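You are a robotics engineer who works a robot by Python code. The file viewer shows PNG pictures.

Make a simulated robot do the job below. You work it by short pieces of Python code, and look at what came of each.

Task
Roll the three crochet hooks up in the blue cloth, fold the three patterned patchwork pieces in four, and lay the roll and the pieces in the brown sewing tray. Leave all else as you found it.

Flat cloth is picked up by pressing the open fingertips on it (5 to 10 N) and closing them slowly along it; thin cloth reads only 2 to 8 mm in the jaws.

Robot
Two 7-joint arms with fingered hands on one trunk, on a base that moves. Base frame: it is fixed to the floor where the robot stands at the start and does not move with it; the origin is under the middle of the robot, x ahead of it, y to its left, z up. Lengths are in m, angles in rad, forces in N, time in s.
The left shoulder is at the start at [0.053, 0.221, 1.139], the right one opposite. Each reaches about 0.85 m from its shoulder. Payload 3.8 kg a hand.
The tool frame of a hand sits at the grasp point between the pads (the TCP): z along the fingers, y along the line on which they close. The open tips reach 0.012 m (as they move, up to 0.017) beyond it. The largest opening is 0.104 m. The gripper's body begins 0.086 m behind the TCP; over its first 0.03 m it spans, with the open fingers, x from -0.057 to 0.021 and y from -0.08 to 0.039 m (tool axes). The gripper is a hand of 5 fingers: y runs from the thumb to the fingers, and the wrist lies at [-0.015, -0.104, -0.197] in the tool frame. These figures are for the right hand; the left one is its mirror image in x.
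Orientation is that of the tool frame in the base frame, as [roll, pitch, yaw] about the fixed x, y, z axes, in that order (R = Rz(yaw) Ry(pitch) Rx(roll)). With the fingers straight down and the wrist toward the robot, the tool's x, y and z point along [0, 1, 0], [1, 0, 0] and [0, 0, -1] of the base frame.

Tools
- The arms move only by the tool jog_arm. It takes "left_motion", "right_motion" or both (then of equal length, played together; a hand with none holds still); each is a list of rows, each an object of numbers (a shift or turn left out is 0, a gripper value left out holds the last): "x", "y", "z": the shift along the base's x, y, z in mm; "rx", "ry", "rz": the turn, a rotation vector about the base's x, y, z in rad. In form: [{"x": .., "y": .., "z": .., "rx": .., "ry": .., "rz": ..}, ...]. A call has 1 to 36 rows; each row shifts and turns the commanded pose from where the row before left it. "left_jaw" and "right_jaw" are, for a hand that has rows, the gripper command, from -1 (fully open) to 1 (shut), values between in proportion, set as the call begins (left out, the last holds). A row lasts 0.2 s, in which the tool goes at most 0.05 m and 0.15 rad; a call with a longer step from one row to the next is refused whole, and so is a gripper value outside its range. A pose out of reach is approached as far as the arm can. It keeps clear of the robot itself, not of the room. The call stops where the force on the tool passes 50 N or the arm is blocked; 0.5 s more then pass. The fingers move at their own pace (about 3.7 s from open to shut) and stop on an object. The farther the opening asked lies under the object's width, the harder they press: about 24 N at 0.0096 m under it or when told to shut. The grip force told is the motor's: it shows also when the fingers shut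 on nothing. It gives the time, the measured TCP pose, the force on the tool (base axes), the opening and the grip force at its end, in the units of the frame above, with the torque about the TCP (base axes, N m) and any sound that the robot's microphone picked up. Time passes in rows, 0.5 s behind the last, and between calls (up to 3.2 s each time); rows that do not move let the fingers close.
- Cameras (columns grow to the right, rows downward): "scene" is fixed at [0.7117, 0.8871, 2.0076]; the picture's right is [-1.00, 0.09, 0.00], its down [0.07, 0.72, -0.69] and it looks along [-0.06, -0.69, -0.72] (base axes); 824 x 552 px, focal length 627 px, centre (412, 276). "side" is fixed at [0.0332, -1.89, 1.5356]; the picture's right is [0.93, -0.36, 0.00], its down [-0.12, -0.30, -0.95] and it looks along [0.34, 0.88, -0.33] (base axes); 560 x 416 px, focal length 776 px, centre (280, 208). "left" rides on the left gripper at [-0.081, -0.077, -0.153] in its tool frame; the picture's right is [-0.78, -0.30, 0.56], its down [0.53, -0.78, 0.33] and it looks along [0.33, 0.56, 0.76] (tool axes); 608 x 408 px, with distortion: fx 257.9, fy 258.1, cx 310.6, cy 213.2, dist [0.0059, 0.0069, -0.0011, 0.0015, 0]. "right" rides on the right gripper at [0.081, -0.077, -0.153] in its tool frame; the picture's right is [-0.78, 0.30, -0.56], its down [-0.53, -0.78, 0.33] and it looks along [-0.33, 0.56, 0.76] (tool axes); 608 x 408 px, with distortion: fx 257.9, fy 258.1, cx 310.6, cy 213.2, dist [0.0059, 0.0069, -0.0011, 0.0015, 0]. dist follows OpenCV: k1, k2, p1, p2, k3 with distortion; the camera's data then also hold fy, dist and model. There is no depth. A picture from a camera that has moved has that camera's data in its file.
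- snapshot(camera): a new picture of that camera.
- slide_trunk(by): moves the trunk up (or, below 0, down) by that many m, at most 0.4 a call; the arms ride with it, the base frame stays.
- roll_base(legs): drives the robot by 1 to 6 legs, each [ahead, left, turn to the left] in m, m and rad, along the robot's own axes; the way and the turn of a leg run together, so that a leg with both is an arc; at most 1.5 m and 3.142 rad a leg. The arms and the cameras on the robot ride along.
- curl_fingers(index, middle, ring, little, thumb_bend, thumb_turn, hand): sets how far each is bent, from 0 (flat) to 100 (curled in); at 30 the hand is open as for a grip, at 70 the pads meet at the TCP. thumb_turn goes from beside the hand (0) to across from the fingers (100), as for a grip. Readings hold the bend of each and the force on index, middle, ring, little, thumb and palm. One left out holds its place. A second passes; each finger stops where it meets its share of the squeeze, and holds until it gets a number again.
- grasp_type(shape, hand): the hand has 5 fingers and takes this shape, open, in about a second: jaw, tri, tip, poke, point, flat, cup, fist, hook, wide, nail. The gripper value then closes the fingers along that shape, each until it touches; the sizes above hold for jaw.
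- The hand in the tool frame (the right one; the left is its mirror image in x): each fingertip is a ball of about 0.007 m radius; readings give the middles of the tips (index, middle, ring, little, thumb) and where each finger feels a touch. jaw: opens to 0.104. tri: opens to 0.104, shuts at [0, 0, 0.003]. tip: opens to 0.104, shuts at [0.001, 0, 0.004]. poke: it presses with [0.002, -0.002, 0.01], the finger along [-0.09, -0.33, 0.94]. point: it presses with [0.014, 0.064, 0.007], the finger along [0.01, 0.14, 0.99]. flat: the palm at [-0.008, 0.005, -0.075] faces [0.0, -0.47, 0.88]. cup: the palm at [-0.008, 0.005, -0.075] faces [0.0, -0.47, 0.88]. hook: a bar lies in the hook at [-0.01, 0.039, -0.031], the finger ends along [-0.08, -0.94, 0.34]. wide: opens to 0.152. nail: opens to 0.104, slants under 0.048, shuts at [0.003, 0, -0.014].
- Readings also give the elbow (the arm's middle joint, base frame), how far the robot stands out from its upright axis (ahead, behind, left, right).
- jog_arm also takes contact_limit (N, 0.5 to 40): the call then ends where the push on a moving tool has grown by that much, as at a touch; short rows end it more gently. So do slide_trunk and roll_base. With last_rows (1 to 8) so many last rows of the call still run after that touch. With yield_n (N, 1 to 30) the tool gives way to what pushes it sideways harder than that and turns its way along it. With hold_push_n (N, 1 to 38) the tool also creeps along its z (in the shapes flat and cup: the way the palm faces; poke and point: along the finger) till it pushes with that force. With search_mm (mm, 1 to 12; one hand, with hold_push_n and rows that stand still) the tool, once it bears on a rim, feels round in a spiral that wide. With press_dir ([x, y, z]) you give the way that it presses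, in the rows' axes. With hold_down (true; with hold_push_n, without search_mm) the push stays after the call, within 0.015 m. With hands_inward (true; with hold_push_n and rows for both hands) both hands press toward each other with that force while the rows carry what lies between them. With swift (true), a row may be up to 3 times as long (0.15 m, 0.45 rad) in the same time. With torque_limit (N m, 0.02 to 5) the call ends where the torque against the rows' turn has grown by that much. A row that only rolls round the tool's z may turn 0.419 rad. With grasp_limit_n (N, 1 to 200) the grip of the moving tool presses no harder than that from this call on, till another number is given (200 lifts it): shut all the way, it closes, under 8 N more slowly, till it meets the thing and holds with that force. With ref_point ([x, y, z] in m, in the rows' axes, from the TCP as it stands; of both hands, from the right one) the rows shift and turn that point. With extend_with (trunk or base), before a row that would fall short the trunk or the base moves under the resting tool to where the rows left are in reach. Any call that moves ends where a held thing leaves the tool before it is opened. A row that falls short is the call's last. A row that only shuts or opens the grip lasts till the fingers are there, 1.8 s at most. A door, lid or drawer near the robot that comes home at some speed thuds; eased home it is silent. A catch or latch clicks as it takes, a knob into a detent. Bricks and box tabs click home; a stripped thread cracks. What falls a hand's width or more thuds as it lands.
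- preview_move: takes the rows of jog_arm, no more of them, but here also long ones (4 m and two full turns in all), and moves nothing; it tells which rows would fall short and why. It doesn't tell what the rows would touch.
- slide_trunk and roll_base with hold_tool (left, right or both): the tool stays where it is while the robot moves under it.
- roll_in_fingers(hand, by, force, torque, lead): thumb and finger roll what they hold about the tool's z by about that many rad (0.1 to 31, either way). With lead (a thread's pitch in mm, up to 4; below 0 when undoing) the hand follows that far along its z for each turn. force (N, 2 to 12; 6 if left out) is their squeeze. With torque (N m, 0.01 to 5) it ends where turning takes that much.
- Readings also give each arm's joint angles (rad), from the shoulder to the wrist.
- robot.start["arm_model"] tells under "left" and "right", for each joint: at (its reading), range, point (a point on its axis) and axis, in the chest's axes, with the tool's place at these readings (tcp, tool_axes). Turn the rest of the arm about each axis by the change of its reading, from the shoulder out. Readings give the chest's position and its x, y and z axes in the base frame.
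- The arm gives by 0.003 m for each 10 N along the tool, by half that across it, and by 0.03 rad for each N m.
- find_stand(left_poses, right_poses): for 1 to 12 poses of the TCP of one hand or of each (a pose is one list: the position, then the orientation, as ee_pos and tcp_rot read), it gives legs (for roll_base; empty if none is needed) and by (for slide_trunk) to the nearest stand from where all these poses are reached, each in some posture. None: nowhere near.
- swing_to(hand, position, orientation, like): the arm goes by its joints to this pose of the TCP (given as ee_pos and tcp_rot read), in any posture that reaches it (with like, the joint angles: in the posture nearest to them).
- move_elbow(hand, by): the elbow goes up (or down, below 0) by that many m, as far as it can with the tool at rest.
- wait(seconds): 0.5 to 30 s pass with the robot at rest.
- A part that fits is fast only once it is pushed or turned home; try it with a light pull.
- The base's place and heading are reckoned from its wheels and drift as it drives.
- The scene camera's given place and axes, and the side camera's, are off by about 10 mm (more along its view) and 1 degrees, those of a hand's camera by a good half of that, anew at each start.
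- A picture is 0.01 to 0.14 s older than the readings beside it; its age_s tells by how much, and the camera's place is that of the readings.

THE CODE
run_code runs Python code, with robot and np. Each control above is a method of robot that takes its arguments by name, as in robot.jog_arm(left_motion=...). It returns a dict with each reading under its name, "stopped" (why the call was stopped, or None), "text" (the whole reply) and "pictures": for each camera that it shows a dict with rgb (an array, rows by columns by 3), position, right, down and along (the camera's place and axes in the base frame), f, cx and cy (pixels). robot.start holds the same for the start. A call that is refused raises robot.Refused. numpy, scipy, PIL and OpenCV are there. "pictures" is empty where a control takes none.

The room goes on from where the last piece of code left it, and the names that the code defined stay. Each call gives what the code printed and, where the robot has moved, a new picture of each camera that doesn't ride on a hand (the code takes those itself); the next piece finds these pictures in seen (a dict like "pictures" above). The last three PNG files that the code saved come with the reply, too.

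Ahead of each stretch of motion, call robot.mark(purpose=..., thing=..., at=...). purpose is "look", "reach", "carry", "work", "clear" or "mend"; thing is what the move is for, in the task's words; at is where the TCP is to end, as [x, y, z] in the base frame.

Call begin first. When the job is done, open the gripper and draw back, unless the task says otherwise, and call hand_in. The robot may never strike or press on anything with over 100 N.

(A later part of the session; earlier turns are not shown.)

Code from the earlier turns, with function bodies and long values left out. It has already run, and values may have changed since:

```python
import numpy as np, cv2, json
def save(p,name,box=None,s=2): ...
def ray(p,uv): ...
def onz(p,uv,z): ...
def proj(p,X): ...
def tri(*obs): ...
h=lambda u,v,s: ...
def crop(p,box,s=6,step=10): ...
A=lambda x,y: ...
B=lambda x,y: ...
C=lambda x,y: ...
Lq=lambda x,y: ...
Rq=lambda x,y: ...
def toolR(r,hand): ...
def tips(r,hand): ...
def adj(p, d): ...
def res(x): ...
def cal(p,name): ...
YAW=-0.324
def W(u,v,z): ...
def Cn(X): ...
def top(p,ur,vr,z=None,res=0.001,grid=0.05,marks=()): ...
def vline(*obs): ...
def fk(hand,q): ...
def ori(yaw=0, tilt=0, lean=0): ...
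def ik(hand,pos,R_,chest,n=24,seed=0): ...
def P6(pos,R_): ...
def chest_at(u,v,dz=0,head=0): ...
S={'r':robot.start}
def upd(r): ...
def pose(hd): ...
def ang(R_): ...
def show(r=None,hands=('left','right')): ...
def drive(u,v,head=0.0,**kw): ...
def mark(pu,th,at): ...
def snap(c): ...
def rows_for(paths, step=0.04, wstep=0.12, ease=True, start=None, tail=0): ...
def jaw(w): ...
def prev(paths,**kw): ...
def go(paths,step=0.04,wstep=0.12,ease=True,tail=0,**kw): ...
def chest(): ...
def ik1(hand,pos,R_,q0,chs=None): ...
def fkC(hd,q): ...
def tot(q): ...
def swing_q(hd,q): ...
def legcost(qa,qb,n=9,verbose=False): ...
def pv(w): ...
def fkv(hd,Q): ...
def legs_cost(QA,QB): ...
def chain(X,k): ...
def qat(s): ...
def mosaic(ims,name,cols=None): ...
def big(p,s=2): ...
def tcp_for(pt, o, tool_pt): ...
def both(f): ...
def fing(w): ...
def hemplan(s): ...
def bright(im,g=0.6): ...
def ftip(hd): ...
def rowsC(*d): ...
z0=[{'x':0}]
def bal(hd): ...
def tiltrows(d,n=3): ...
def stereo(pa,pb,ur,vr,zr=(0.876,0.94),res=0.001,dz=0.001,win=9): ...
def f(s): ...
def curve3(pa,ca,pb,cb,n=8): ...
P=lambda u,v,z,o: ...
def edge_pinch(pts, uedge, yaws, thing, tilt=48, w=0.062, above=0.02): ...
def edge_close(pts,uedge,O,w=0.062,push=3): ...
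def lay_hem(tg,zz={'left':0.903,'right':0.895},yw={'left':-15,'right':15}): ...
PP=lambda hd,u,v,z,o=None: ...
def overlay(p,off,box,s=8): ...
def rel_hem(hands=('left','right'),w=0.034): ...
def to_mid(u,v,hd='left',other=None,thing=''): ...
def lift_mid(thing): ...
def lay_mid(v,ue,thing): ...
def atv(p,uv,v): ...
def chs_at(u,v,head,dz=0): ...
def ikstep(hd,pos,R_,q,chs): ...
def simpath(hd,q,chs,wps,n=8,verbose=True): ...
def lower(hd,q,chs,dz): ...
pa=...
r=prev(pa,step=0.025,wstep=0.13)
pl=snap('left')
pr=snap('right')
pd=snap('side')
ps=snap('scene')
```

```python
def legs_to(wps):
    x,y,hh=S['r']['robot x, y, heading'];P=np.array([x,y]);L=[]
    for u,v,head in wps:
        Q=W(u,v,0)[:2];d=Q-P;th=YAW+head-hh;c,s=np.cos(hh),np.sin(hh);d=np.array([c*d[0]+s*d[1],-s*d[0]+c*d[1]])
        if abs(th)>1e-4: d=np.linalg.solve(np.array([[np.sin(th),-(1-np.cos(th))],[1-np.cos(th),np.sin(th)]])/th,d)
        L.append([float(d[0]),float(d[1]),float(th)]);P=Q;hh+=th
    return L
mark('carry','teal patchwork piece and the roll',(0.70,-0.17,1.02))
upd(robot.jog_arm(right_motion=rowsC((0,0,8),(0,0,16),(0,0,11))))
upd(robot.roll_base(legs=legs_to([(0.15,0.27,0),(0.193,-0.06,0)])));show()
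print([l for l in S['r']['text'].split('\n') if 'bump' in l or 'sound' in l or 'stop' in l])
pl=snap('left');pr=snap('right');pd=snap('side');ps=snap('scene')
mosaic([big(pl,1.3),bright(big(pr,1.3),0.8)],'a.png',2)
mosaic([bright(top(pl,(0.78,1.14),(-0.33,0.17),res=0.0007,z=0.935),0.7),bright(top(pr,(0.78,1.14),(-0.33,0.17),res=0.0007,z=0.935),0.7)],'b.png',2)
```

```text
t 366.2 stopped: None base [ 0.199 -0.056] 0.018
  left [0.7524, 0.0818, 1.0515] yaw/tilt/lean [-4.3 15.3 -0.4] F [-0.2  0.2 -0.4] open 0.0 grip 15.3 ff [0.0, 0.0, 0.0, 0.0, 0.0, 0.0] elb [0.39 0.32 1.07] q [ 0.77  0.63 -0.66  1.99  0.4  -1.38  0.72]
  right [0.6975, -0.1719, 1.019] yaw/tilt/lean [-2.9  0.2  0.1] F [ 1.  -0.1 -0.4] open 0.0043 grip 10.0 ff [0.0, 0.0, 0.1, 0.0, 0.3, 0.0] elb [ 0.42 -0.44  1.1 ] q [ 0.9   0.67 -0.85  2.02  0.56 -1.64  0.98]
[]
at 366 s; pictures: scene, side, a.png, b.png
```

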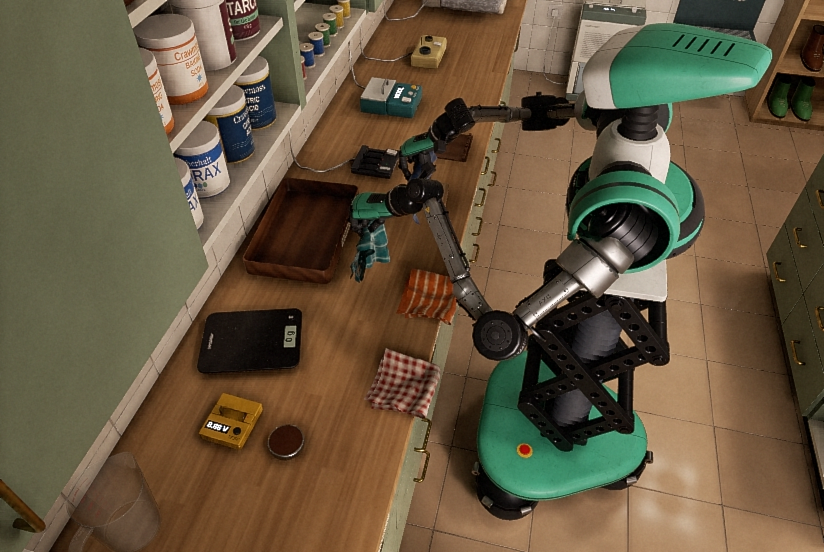

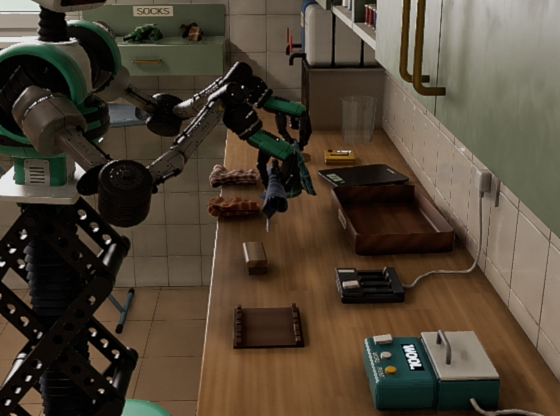

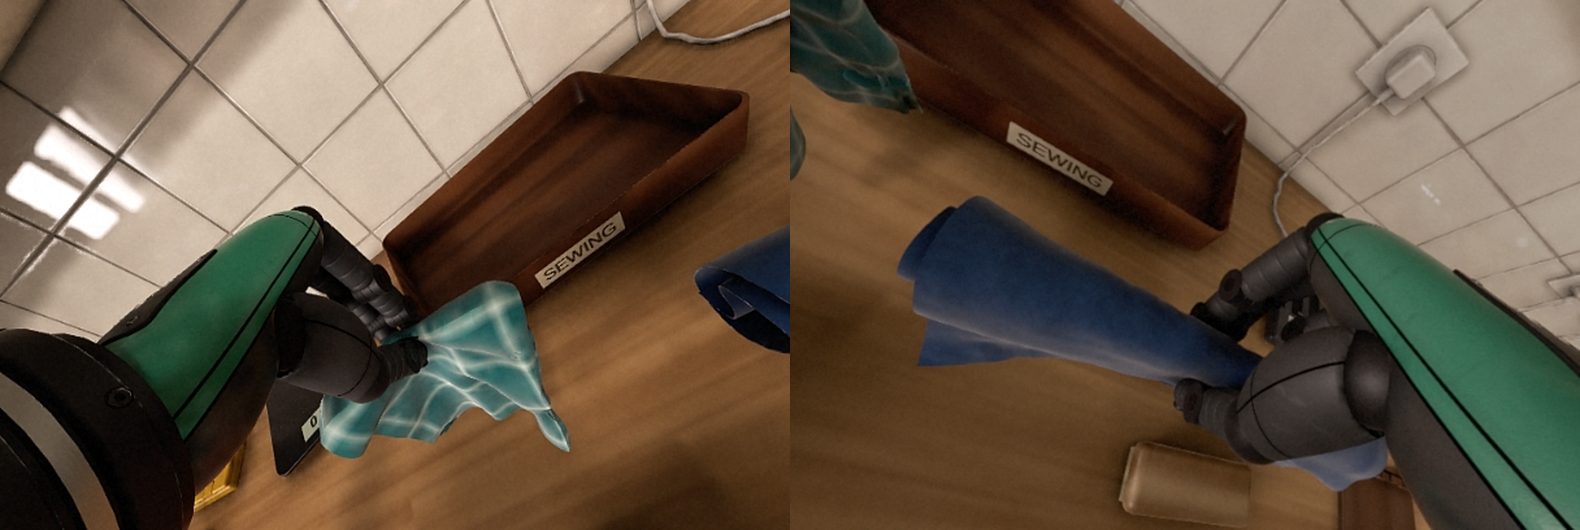

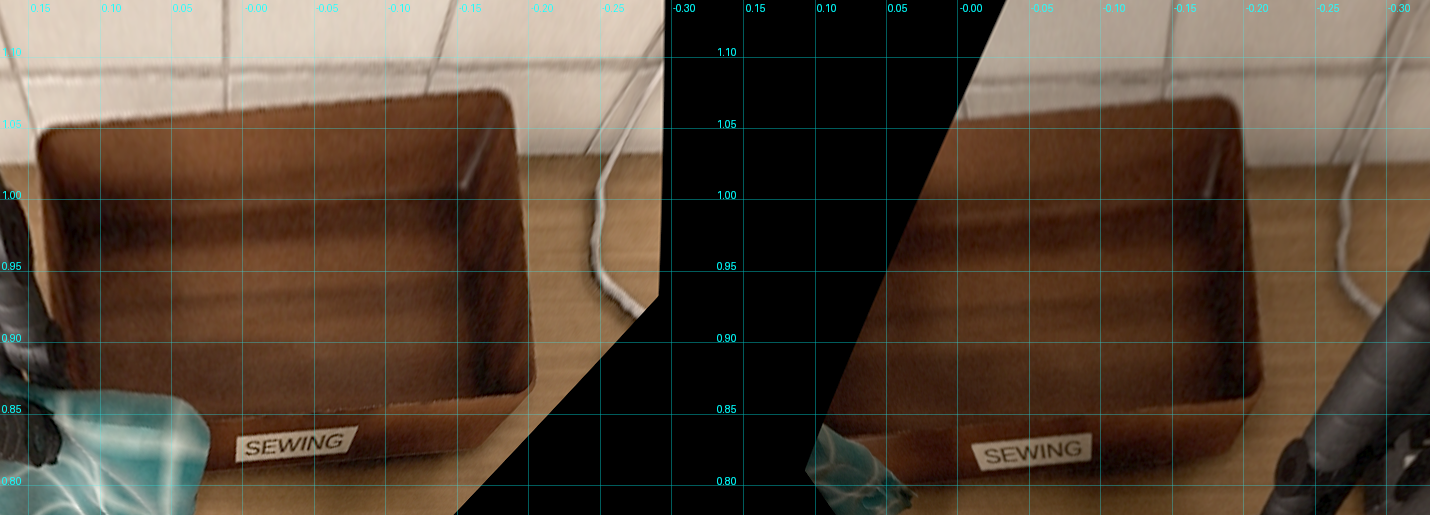

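```python
TC=np.array([0.957,-0.033]);TY=5.0
def TR(a,b,z):
    c,s=np.cos(np.radians(TY)),np.sin(np.radians(TY));return (TC[0]+a*c-b*s,TC[1]+a*s+b*c,z)
bu,bv=Cn(np.r_[S['r']['robot x, y, heading'][:2],0])[:2];hh=np.degrees(S['r']['robot x, y, heading'][2]-YAW)
pL=Cn(pose('left')[0]);pR=Cn(pose('right')[0])
for dz in (-0.10,):
    c=chs_at(bu,bv,hh,dz)
    q,e,el=ikstep('left',*pose('left'),S['r']['left_joint angles'],c)
    for k in range(5): q,e,el=ikstep('left',*pose('left'),q,c)
    print(q.round(2),e,el.round(2))
    simpath('left',q,c,[('over',TR(0.03,0.092,1.055),(TY,32,0)),('touch',TR(0.06,0.092,0.995),(TY,40,0)),('mid',TR(0.015,0.092,0.94),(TY,35,0)),('end',TR(-0.025,0.092,0.905),(TY,20,0)),('push',TR(0.003,0.092,0.903),(TY,22,0))])
    q=S['r']['right_joint angles']
    for k in range(5): q,e,el=ikstep('right',*pose('right'),q,c)
    print(q.round(2),e,el.round(2))
    simpath('right',q,c,[('over',TR(0.0,-0.04,1.01),(TY,30,0)),('touch',TR(0.01,-0.04,0.945),(TY,32,0)),('end',TR(-0.05,-0.04,0.897),(TY,-4,0)),('o touch',TR(0.06,-0.09,0.995),(TY,40,0)),('o push',TR(0.003,-0.09,0.9),(TY,22,0))])
print(S['r']['text'].split('trunk travel')[1][:60])
mosaic([bright(crop(pd,(240,110,350,240),7,10),0.6)],'a.png',1)
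```

```text
[ 0.99  0.57 -0.6   1.97  0.53 -1.59  0.66] 7.37156396915436e-08 [0.44 0.31 1.01]
  l over     err 0.000 elb [0.5  0.19 1.07] maxv 0.30 q [ 1.3   0.16 -0.77  0.96  0.11 -0.93  0.72]
  l touch    err 0.000 elb [0.5  0.18 1.05] maxv 0.19 q [ 1.23  0.11 -0.81  0.77 -0.17 -0.64  0.97]
  l mid      err 0.000 elb [0.47 0.21 1.01] maxv 0.21 q [ 1.06  0.2  -0.82  1.05 -0.13 -0.78  0.95]
  l end      err 0.000 elb [0.47 0.21 1.01] maxv 0.21 q [ 1.05  0.22 -0.8   1.11  0.14 -1.    0.77]
  l push     err 0.000 elb [0.48 0.19 1.02] maxv 0.21 q [ 1.11  0.16 -0.81  0.93  0.12 -0.88  0.77]
[ 1.09  0.6  -0.76  2.    0.7  -1.85  0.93] 5.344475509479143e-08 [ 0.45 -0.42  1.04]
  r over     err 0.000 elb [ 0.51 -0.29  1.07] maxv -0.29 q [ 1.3   0.13 -0.97  0.97  0.23 -0.86  0.8 ]
  r touch    err 0.000 elb [ 0.5  -0.28  1.04] maxv -0.28 q [ 1.22  0.1  -1.    0.86  0.09 -0.7   0.92]
  r end      err 0.030 elb [ 0.5  -0.17  1.15] maxv -0.17 q [ 1.56 -0.29 -0.86  0.03  0.71 -0.92  0.24]
  r o touch  err 1.302 elb [-0.03 -0.15  1.07] maxv -0.15 q [-1.15 -0.4  -2.57  0.03 -2.86 -2.01  3.  ]
  r o push   err 1.261 elb [-0.03 -0.15  1.07] maxv -0.15 q [-1.15 -0.4  -2.57  0.03 -2.86 -2.01  3.  ]
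 left (down, up): [-0.318, 0.138]
robot x, y, heading: [0.17
at 366 s; pictures: a.png
```

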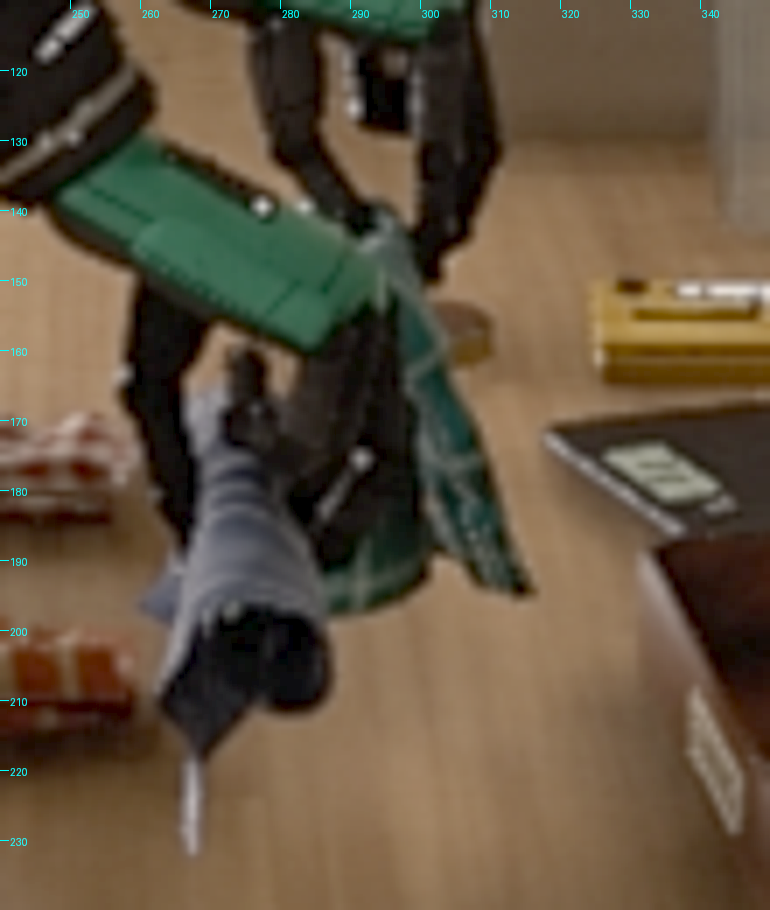

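```python
mark('carry','teal patchwork piece',TR(0.0,0.092,0.903))
drive(0.221,-0.02,0.018)
upd(robot.slide_trunk(by=-0.08,hold_tool='both'));show();print(Cn(S['r']['chest position']))
pl=snap('left');pr=snap('right');pd=snap('side');ps=snap('scene')
mosaic([bright(top(pl,(0.78,1.14),(-0.33,0.17),res=0.0007,z=0.935,marks=[TR(a,b,0)[:2] for a in (-.106,.106) for b in (-.164,.164)]),0.7),bright(top(pr,(0.78,1.14),(-0.33,0.17),res=0.0007,z=0.935,marks=[TR(a,b,0)[:2] for a in (-.106,.106) for b in (-.164,.164)]),0.7)],'b.png',2)
pt={'left':[(TR(-0.07,0.092,1.07),(3,25,0)),(TR(0.025,0.092,1.055),(TY,32,0)),(TR(0.058,0.092,0.997),(TY,39,0)),(TR(0.018,0.092,0.945),(TY,36,0)),(TR(-0.022,0.092,0.908),(TY,24,0)),(TR(0.003,0.092,0.905),(TY,24,0))]}
prev(pt,step=0.025)
simpath('left',S['r']['left_joint angles'],chest(),[(str(i),)+w for i,w in enumerate(pt['left'])])
simpath('right',S['r']['right_joint angles'],chest(),[('over',TR(0.0,-0.04,1.01),(TY,30,0)),('touch',TR(0.01,-0.04,0.945),(TY,32,0)),('end',TR(-0.05,-0.04,0.897),(TY,-2,0)),('o touch',TR(0.06,-0.09,0.995),(TY,40,0)),('o push',TR(0.003,-0.09,0.9),(TY,22,0))]);
```

```text
t 370.4 stopped: None base [ 0.214 -0.018] 0.014
  left [0.7756, 0.1189, 1.0528] yaw/tilt/lean [-4.3 15.4 -0.4] F [-0.   0.1 -0.3] open 0.0 grip 15.1 ff [0.0, 0.0, 0.0, 0.0, 0.0, 0.0] elb [0.47 0.35 1.02] q [ 0.98  0.59 -0.58  2.06  0.51 -1.6   0.68]
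  right [0.7196, -0.1352, 1.0204] yaw/tilt/lean [-2.9  0.3  0.1] F [-0.1  0.1 -0.7] open 0.0043 grip 10.3 ff [0.0, 0.0, 0.1, 0.1, 0.4, 0.0] elb [ 0.49 -0.39  1.04] q [ 1.1   0.62 -0.74  2.09  0.68 -1.87  0.96]
[ 0.225 -0.02   1.166]
20 rows: every row is in reach
left fingertips at the last pose, as now bent (base frame): [[0.922, -0.254, 0.9], [0.924, -0.237, 0.899], [0.897, -0.216, 0.962], [0.897, -0.204, 0.965], [0.91, -0.245, 0.895]]
  l 0        err 0.000 elb [0.52 0.27 1.04] maxv 0.35 q [ 1.17  0.31 -0.78  1.65  0.17 -1.44  0.8 ]
  l 1        err 0.000 elb [0.53 0.24 1.06] maxv 0.27 q [ 1.25  0.2  -0.82  1.25  0.04 -1.1   0.84]
  l 2        err 0.000 elb [0.52 0.23 1.03] maxv 0.24 q [ 1.19  0.17 -0.87  1.08 -0.19 -0.84  1.03]
  l 3        err 0.000 elb [0.5  0.25 1.  ] maxv 0.25 q [ 1.05  0.23 -0.89  1.25 -0.22 -0.92  1.07]
  l 4        err 0.000 elb [0.5  0.26 0.99] maxv 0.26 q [ 1.01  0.26 -0.88  1.34 -0.02 -1.08  0.95]
  l 5        err 0.000 elb [0.51 0.24 1.  ] maxv 0.26 q [ 1.06  0.21 -0.88  1.19 -0.   -1.    0.93]
  r over     err 0.000 elb [ 0.53 -0.31  1.05] maxv -0.31 q [ 1.22  0.33 -0.93  1.33  0.21 -0.97  0.82]
  r touch    err 0.000 elb [ 0.52 -0.3   1.02] maxv -0.30 q [ 1.13  0.31 -0.96  1.24  0.06 -0.82  0.93]
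  r end      err 0.000 elb [ 0.54 -0.28  1.05] maxv -0.28 q [ 1.26  0.22 -0.94  1.04  0.6  -1.24  0.57]
  r o touch  err 0.000 elb [ 0.53 -0.3   1.04] maxv -0.28 q [ 1.21  0.31 -0.9   1.06  0.03 -0.61  0.89]
  r o push   err 0.000 elb [ 0.52 -0.32  1.03] maxv -0.31 q [ 1.14  0.37 -0.96  1.16  0.32 -0.82  0.75]
at 371 s; pictures: scene, side, b.png
```

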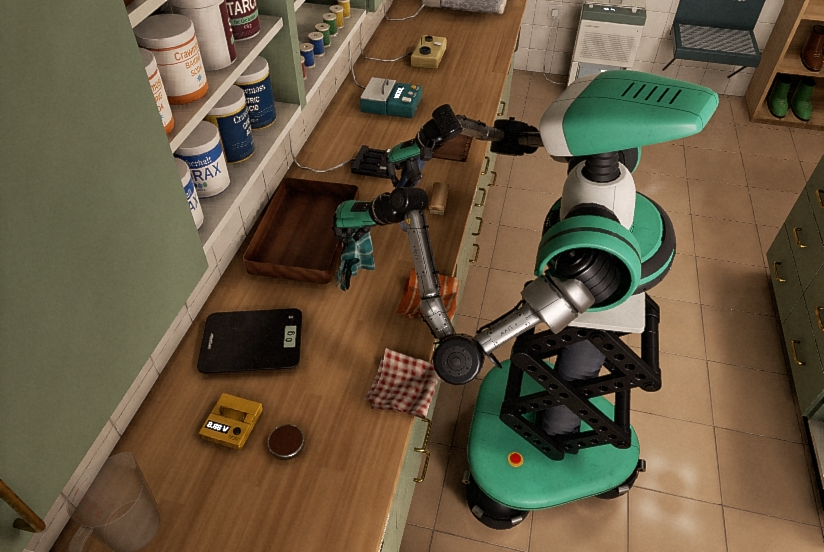

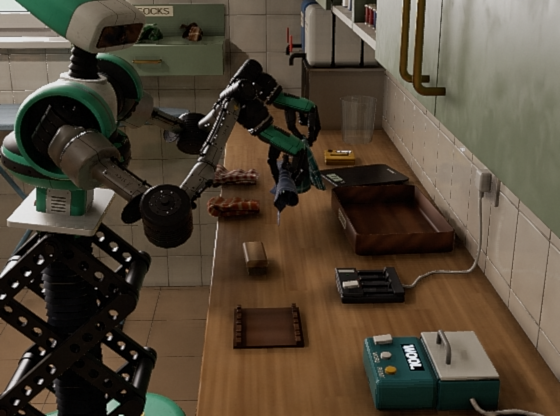

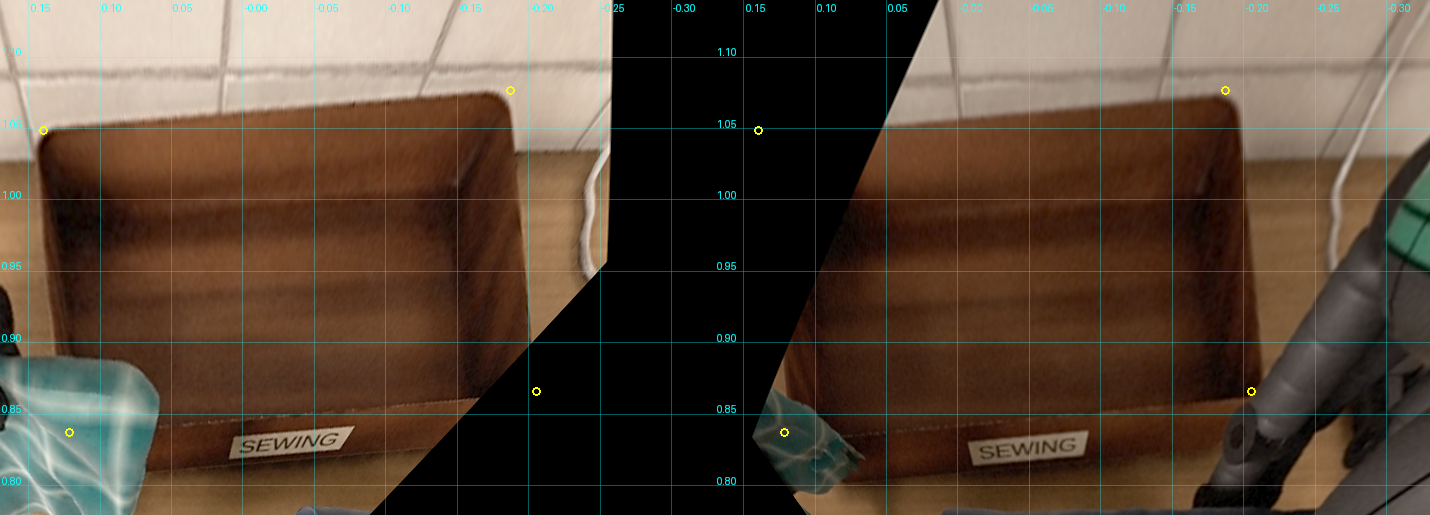

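```python
TC=np.array([0.955,-0.033])
pa={'left':[(TR(-0.08,0.10,1.075),(2,24,0)),(TR(0.02,0.092,1.06),(TY,30,0)),(TR(0.045,0.091,1.025),(TY,32,0)),(TR(0.058,0.091,0.997),(TY,34,0))],
    'right':[((0.72,-0.17,1.022),(0,8,0)),((0.722,-0.185,1.022),(2,14,0)),((0.723,-0.187,1.022),(3,15,0)),((0.724,-0.188,1.022),(3,16,0))]}
r=prev(pa,step=0.03)
if 'every row' in r['text']:
    mark('carry','teal patchwork piece',TR(0.003,0.091,0.905))
    go(pa,step=0.03);show()
    pl=snap('left');pr=snap('right');pd=snap('side');ps=snap('scene')
    mosaic([big(pl,1.3),bright(big(pr,1.3),0.8),bright(crop(pd,(310,120,460,260),5,10),0.6),bright(crop(ps,(220,170,380,300),5,10),0.6)],'a.png',2)
```

```text
12 rows: every row is in reach
left fingertips at the last pose, as now bent (base frame): [[0.974, -0.267, 0.993], [0.976, -0.25, 0.992], [0.939, -0.227, 1.048], [0.938, -0.214, 1.05], [0.963, -0.258, 0.986]]
right fingertips at the last pose, as now bent (base frame): [[0.635, -0.402, 1.018], [0.63, -0.418, 1.018], [0.598, -0.427, 1.083], [0.594, -0.438, 1.087], [0.608, -0.404, 1.012]]
t 374.1 stopped: None base [ 0.215 -0.018] 0.014
  left [1.0046, 0.0625, 0.9955] yaw/tilt/lean [ 4.9 33.7  0. ] F [ 0.6  0.3 -0.2] open 0.0 grip 15.2 ff [0.0, 0.0, 0.0, 0.1, 0.0, 0.0] elb [0.53 0.23 1.04] q [ 1.22  0.15 -0.84  1.04 -0.07 -0.89  0.92]
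  right [0.7246, -0.188, 1.0208] yaw/tilt/lean [ 3.  15.8  0. ] F [ 0.   0.2 -0.6] open 0.0043 grip 10.1 ff [0.1, 0.0, 0.1, 0.1, 0.5, 0.0] elb [ 0.41 -0.46  1.04] q [ 0.86  0.93 -0.6   2.31  0.59 -1.5   0.89]
at 374 s; pictures: scene, side, a.png
```

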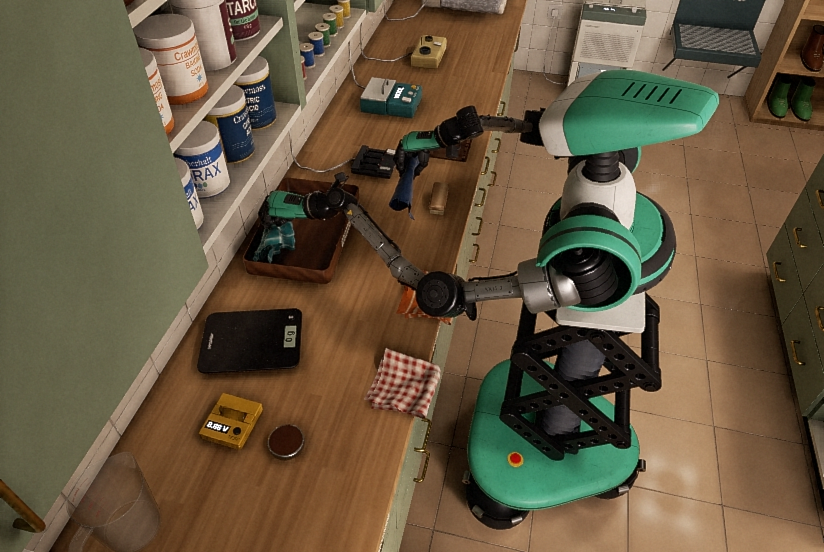

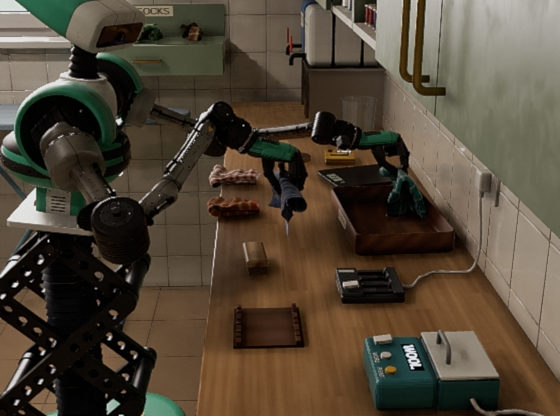

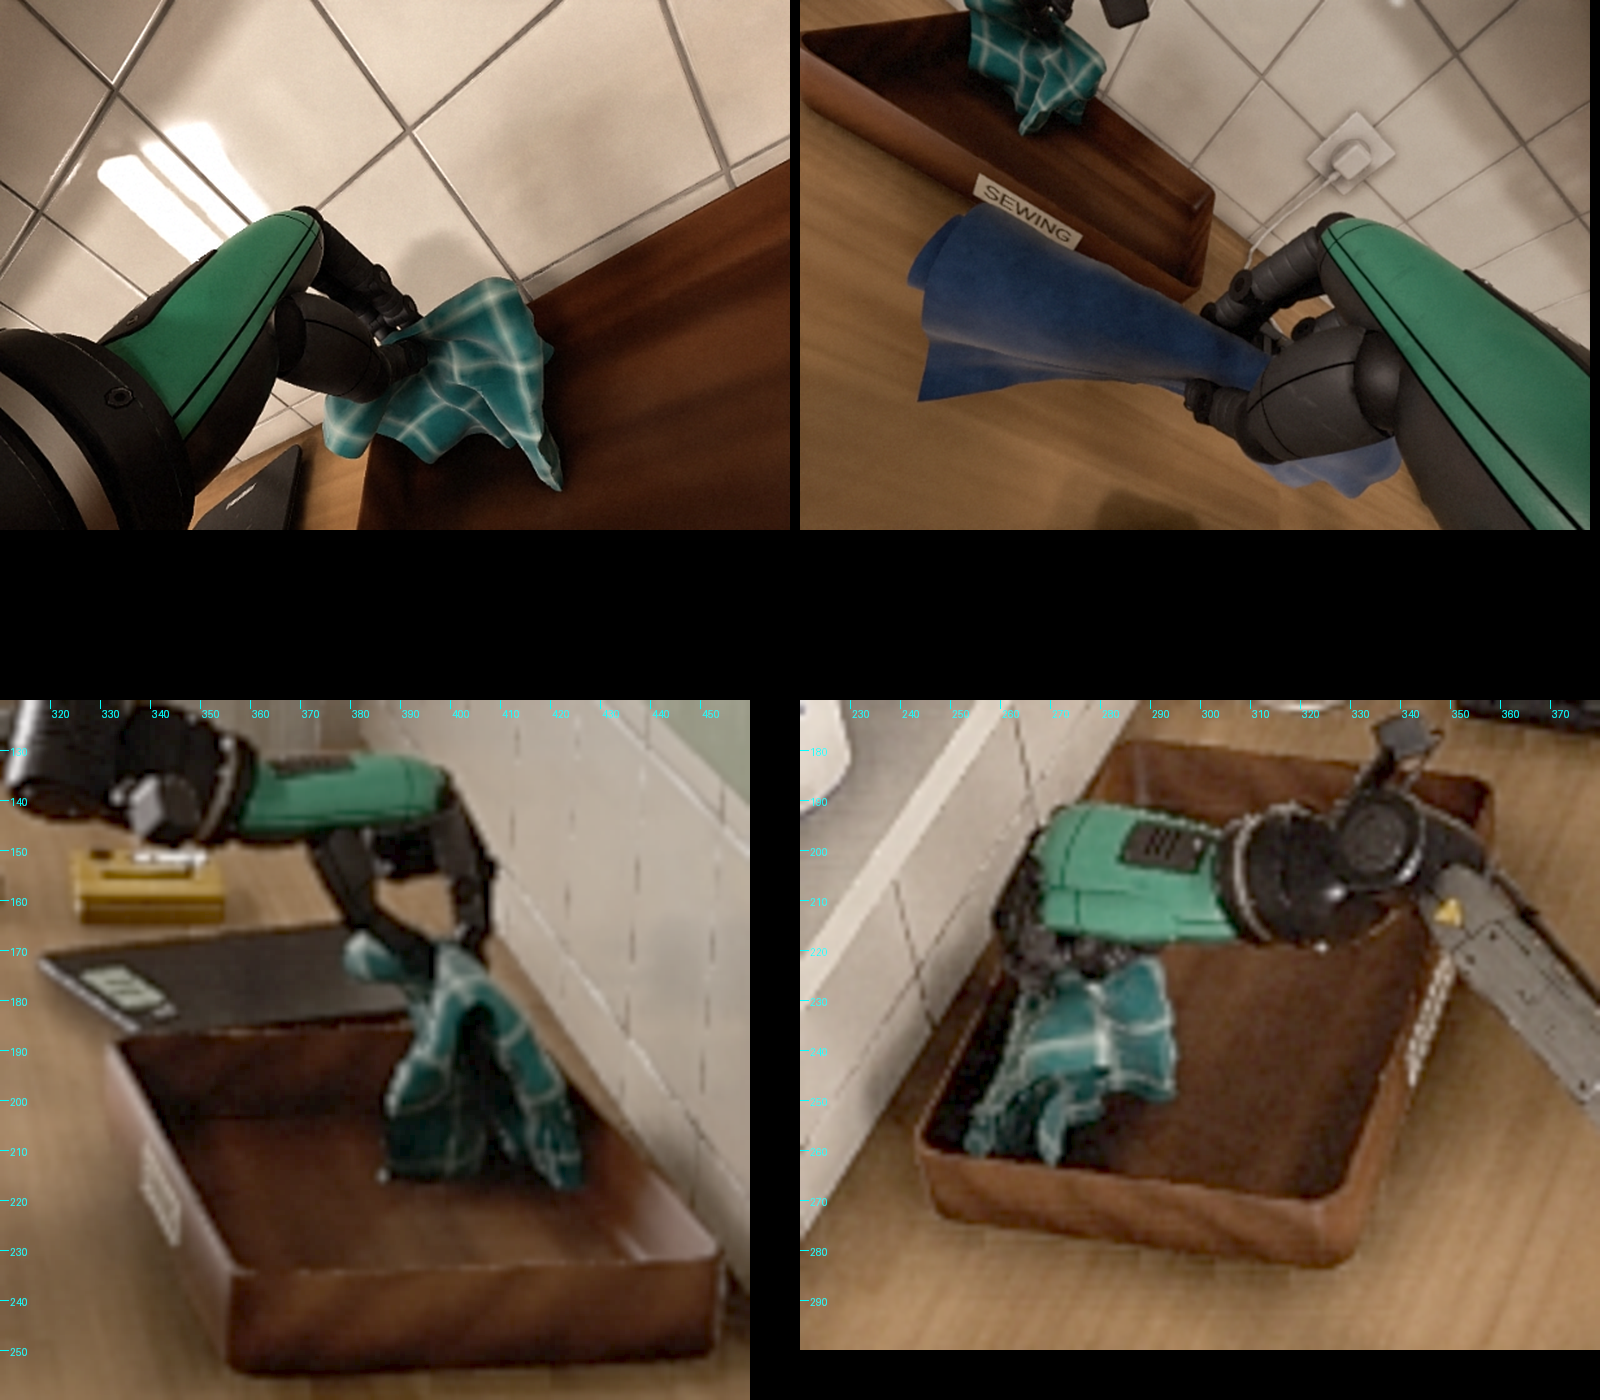

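```python
def toT(X):
    c=Cn(X);d=c[:2]-TC;cs,sn=np.cos(np.radians(TY)),np.sin(np.radians(TY));return np.array([d[0]*cs+d[1]*sn,-d[0]*sn+d[1]*cs,c[2]]).round(3)
for nm,a,b in (('near right corner',(561,490),(1023,133)),('near left',(433,462),(972,78))):
    X,e=tri((pl,(a[0]/1.3,a[1]/1.3)),(pr,((b[0]-800)/1.3,b[1]/1.3)));print(nm,toT(X),e)
X,e=tri((pd,(387,215.5)),(ps,(294.5,249)));print('room',Cn(X).round(3),e)
X,e=tri((pd,(424,217)),(ps,(268,225)));print('room',Cn(X).round(3),e)
for uv in ((387,215.5),(400,215),(424,217)): print(uv,[atv(pd,uv,v) for v in (-0.04,0.0,0.04)])
```

```text
near right corner [0.02  0.064 0.884] [0.004, 0.004]
near left [0.067 0.147 0.879] [0.0088, 0.0088]
room [ 0.97  -0.011  0.887] [0.0001, 0.0001]
room [ 1.055 -0.063  0.904] [0.0067, 0.0067]
(387, 215.5) [array([ 0.964, -0.04 ,  0.897]), array([0.972, 0.   , 0.883]), array([0.98 , 0.04 , 0.868])]
(400, 215) [array([ 0.996, -0.04 ,  0.898]), array([1.004, 0.   , 0.884]), array([1.013, 0.04 , 0.869])]
(424, 217) [array([ 1.055, -0.04 ,  0.892]), array([1.065, 0.   , 0.878]), array([1.074, 0.04 , 0.863])]
at 374 s; pictures: none, as the robot has not moved
```

```python
pa={'left':[(TR(0.03,0.091,0.986),(TY,44,0)),(TR(-0.005,0.091,0.965),(TY,46,0)),(TR(-0.03,0.091,0.942),(TY,39,0)),(TR(-0.037,0.091,0.922),(TY,27,0))],
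    'right':[((0.724,-0.203,1.023),(3,17,0)),((0.724,-0.215,1.025),(4,18,0)),((0.724,-0.22,1.025),(4,19,0)),((0.724,-0.221,1.025),(4,20,0))]}
r=prev(pa,step=0.018,wstep=0.1)
if 'every row' in r['text']:
    go(pa,step=0.018,wstep=0.1);show()
    pl=snap('left');pr=snap('right');pd=snap('side');ps=snap('scene')
    mosaic([bright(big(pl,1.3),0.7),bright(big(pr,1.3),0.7),bright(crop(pd,(310,140,460,260),5,10),0.6),bright(crop(ps,(220,170,380,300),5,10),0.6)],'a.png',2)
```

```text
10 rows: every row is in reach
left fingertips at the last pose, as now bent (base frame): [[0.881, -0.244, 0.919], [0.884, -0.227, 0.918], [0.853, -0.206, 0.979], [0.853, -0.193, 0.982], [0.87, -0.236, 0.914]]
right fingertips at the last pose, as now bent (base frame): [[0.624, -0.433, 1.023], [0.62, -0.449, 1.023], [0.583, -0.457, 1.085], [0.579, -0.468, 1.089], [0.598, -0.436, 1.014]]
t 376.7 stopped: None base [ 0.215 -0.018] 0.014
  left [0.9095, 0.0542, 0.9221] yaw/tilt/lean [ 4.9 27.3  0.2] F [ 0.3  0.2 -0.2] open 0.0 grip 15.0 ff [0.0, 0.0, 0.0, 0.1, 0.1, 0.1] elb [0.49 0.27 0.98] q [ 0.96  0.29 -0.87  1.47 -0.09 -1.12  0.97]
  right [0.724, -0.2219, 1.0243] yaw/tilt/lean [ 4.  19.8 -0.2] F [-0.1  0.5 -1. ] open 0.0043 grip 10.0 ff [0.1, 0.1, 0.0, 0.0, 0.5, 0.0] elb [ 0.37 -0.49  1.06] q [ 0.73  1.1  -0.49  2.36  0.62 -1.32  0.89]
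at 377 s; pictures: scene, side, a.png
```

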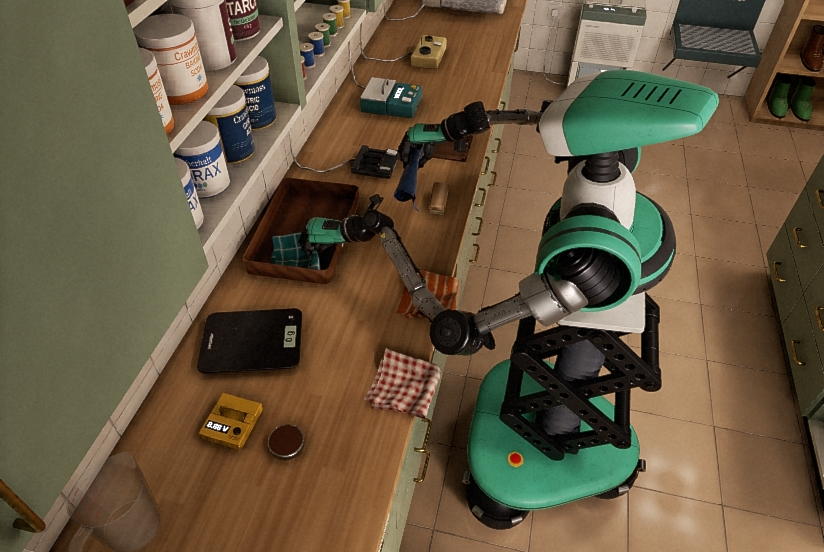

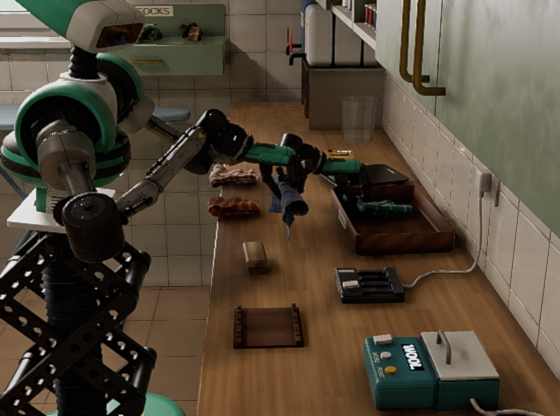

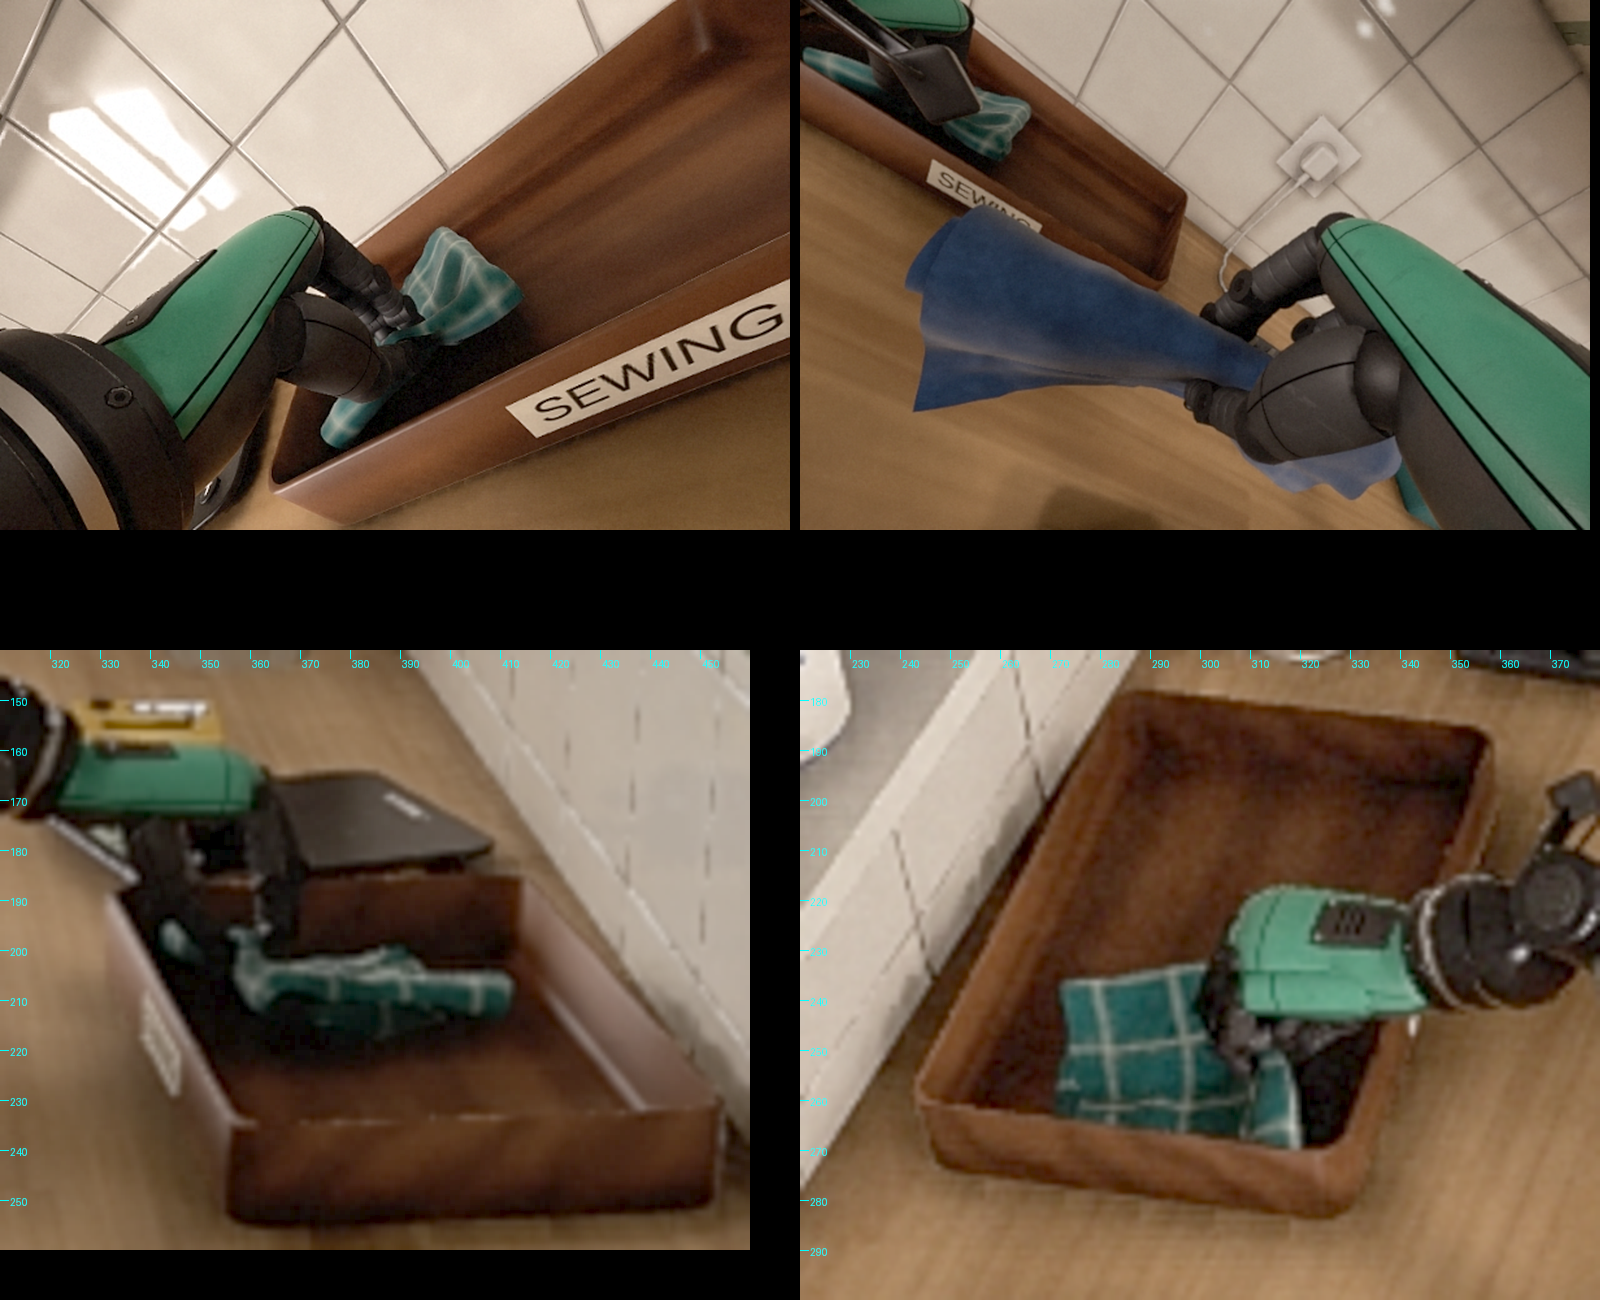

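```python
def rowsT(*d):
    c,s=np.cos(np.radians(TY)),np.sin(np.radians(TY));return rowsC(*[(a*c-b*s,a*s+b*c,z) for a,b,z in d])
def let_go(hd):
    return upd(robot.jog_arm(**{hd+'_motion':rowsT((0,0,1),(0,0,1.5),(0,0,1.5),(-1,0,1.5),(-2,0,1.5),(-2,0,1.5),(-2,0,1.5),(-2,0,2),(-2,0,4),(-1,0,9),(0,0,14),(0,0,12)),hd+'_jaw':jaw(0.052)}))
mark('carry','teal patchwork piece',TR(-0.003,0.091,0.907))
go({'left':[(TR(-0.025,0.091,0.912),(TY,25,0)),(TR(-0.003,0.091,0.907),(TY,24,0))]},step=0.01);show(hands=['left'])
mark('clear','teal patchwork piece',TR(-0.015,0.091,0.958))
let_go('left');show(hands=['left'])
pl=snap('left');pr=snap('right');pd=snap('side');ps=snap('scene')
mosaic([bright(big(pl,1.3),0.7),bright(big(pr,1.3),0.7),bright(crop(pd,(310,140,460,260),5,10),0.6),bright(crop(ps,(220,170,380,300),5,10),0.6)],'a.png',2)
```

```text
t 378.4 stopped: None base [ 0.215 -0.018] 0.014
  left [0.9448, 0.0579, 0.9082] yaw/tilt/lean [ 5.2 23.8 -0.2] F [-0.3  0.2  0.1] open 0.0 grip 15.4 ff [0.1, 0.0, 0.1, 0.0, 0.0, 0.0] elb [0.5  0.25 1.  ] q [ 1.05  0.22 -0.87  1.24 -0.   -1.03  0.93]
t 381.3 stopped: None base [ 0.215 -0.018] 0.014
  left [0.9329, 0.0569, 0.9585] yaw/tilt/lean [ 5.2 23.9 -0.3] F [ 0.2  0.1 -0.3] open 0.0527 grip 0.0 ff [0.0, 0.0, 0.0, 0.0, 0.0, 0.0] elb [0.51 0.25 1.01] q [ 1.08  0.24 -0.83  1.36  0.04 -1.16  0.87]
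at 381 s; pictures: scene, side, a.png
```

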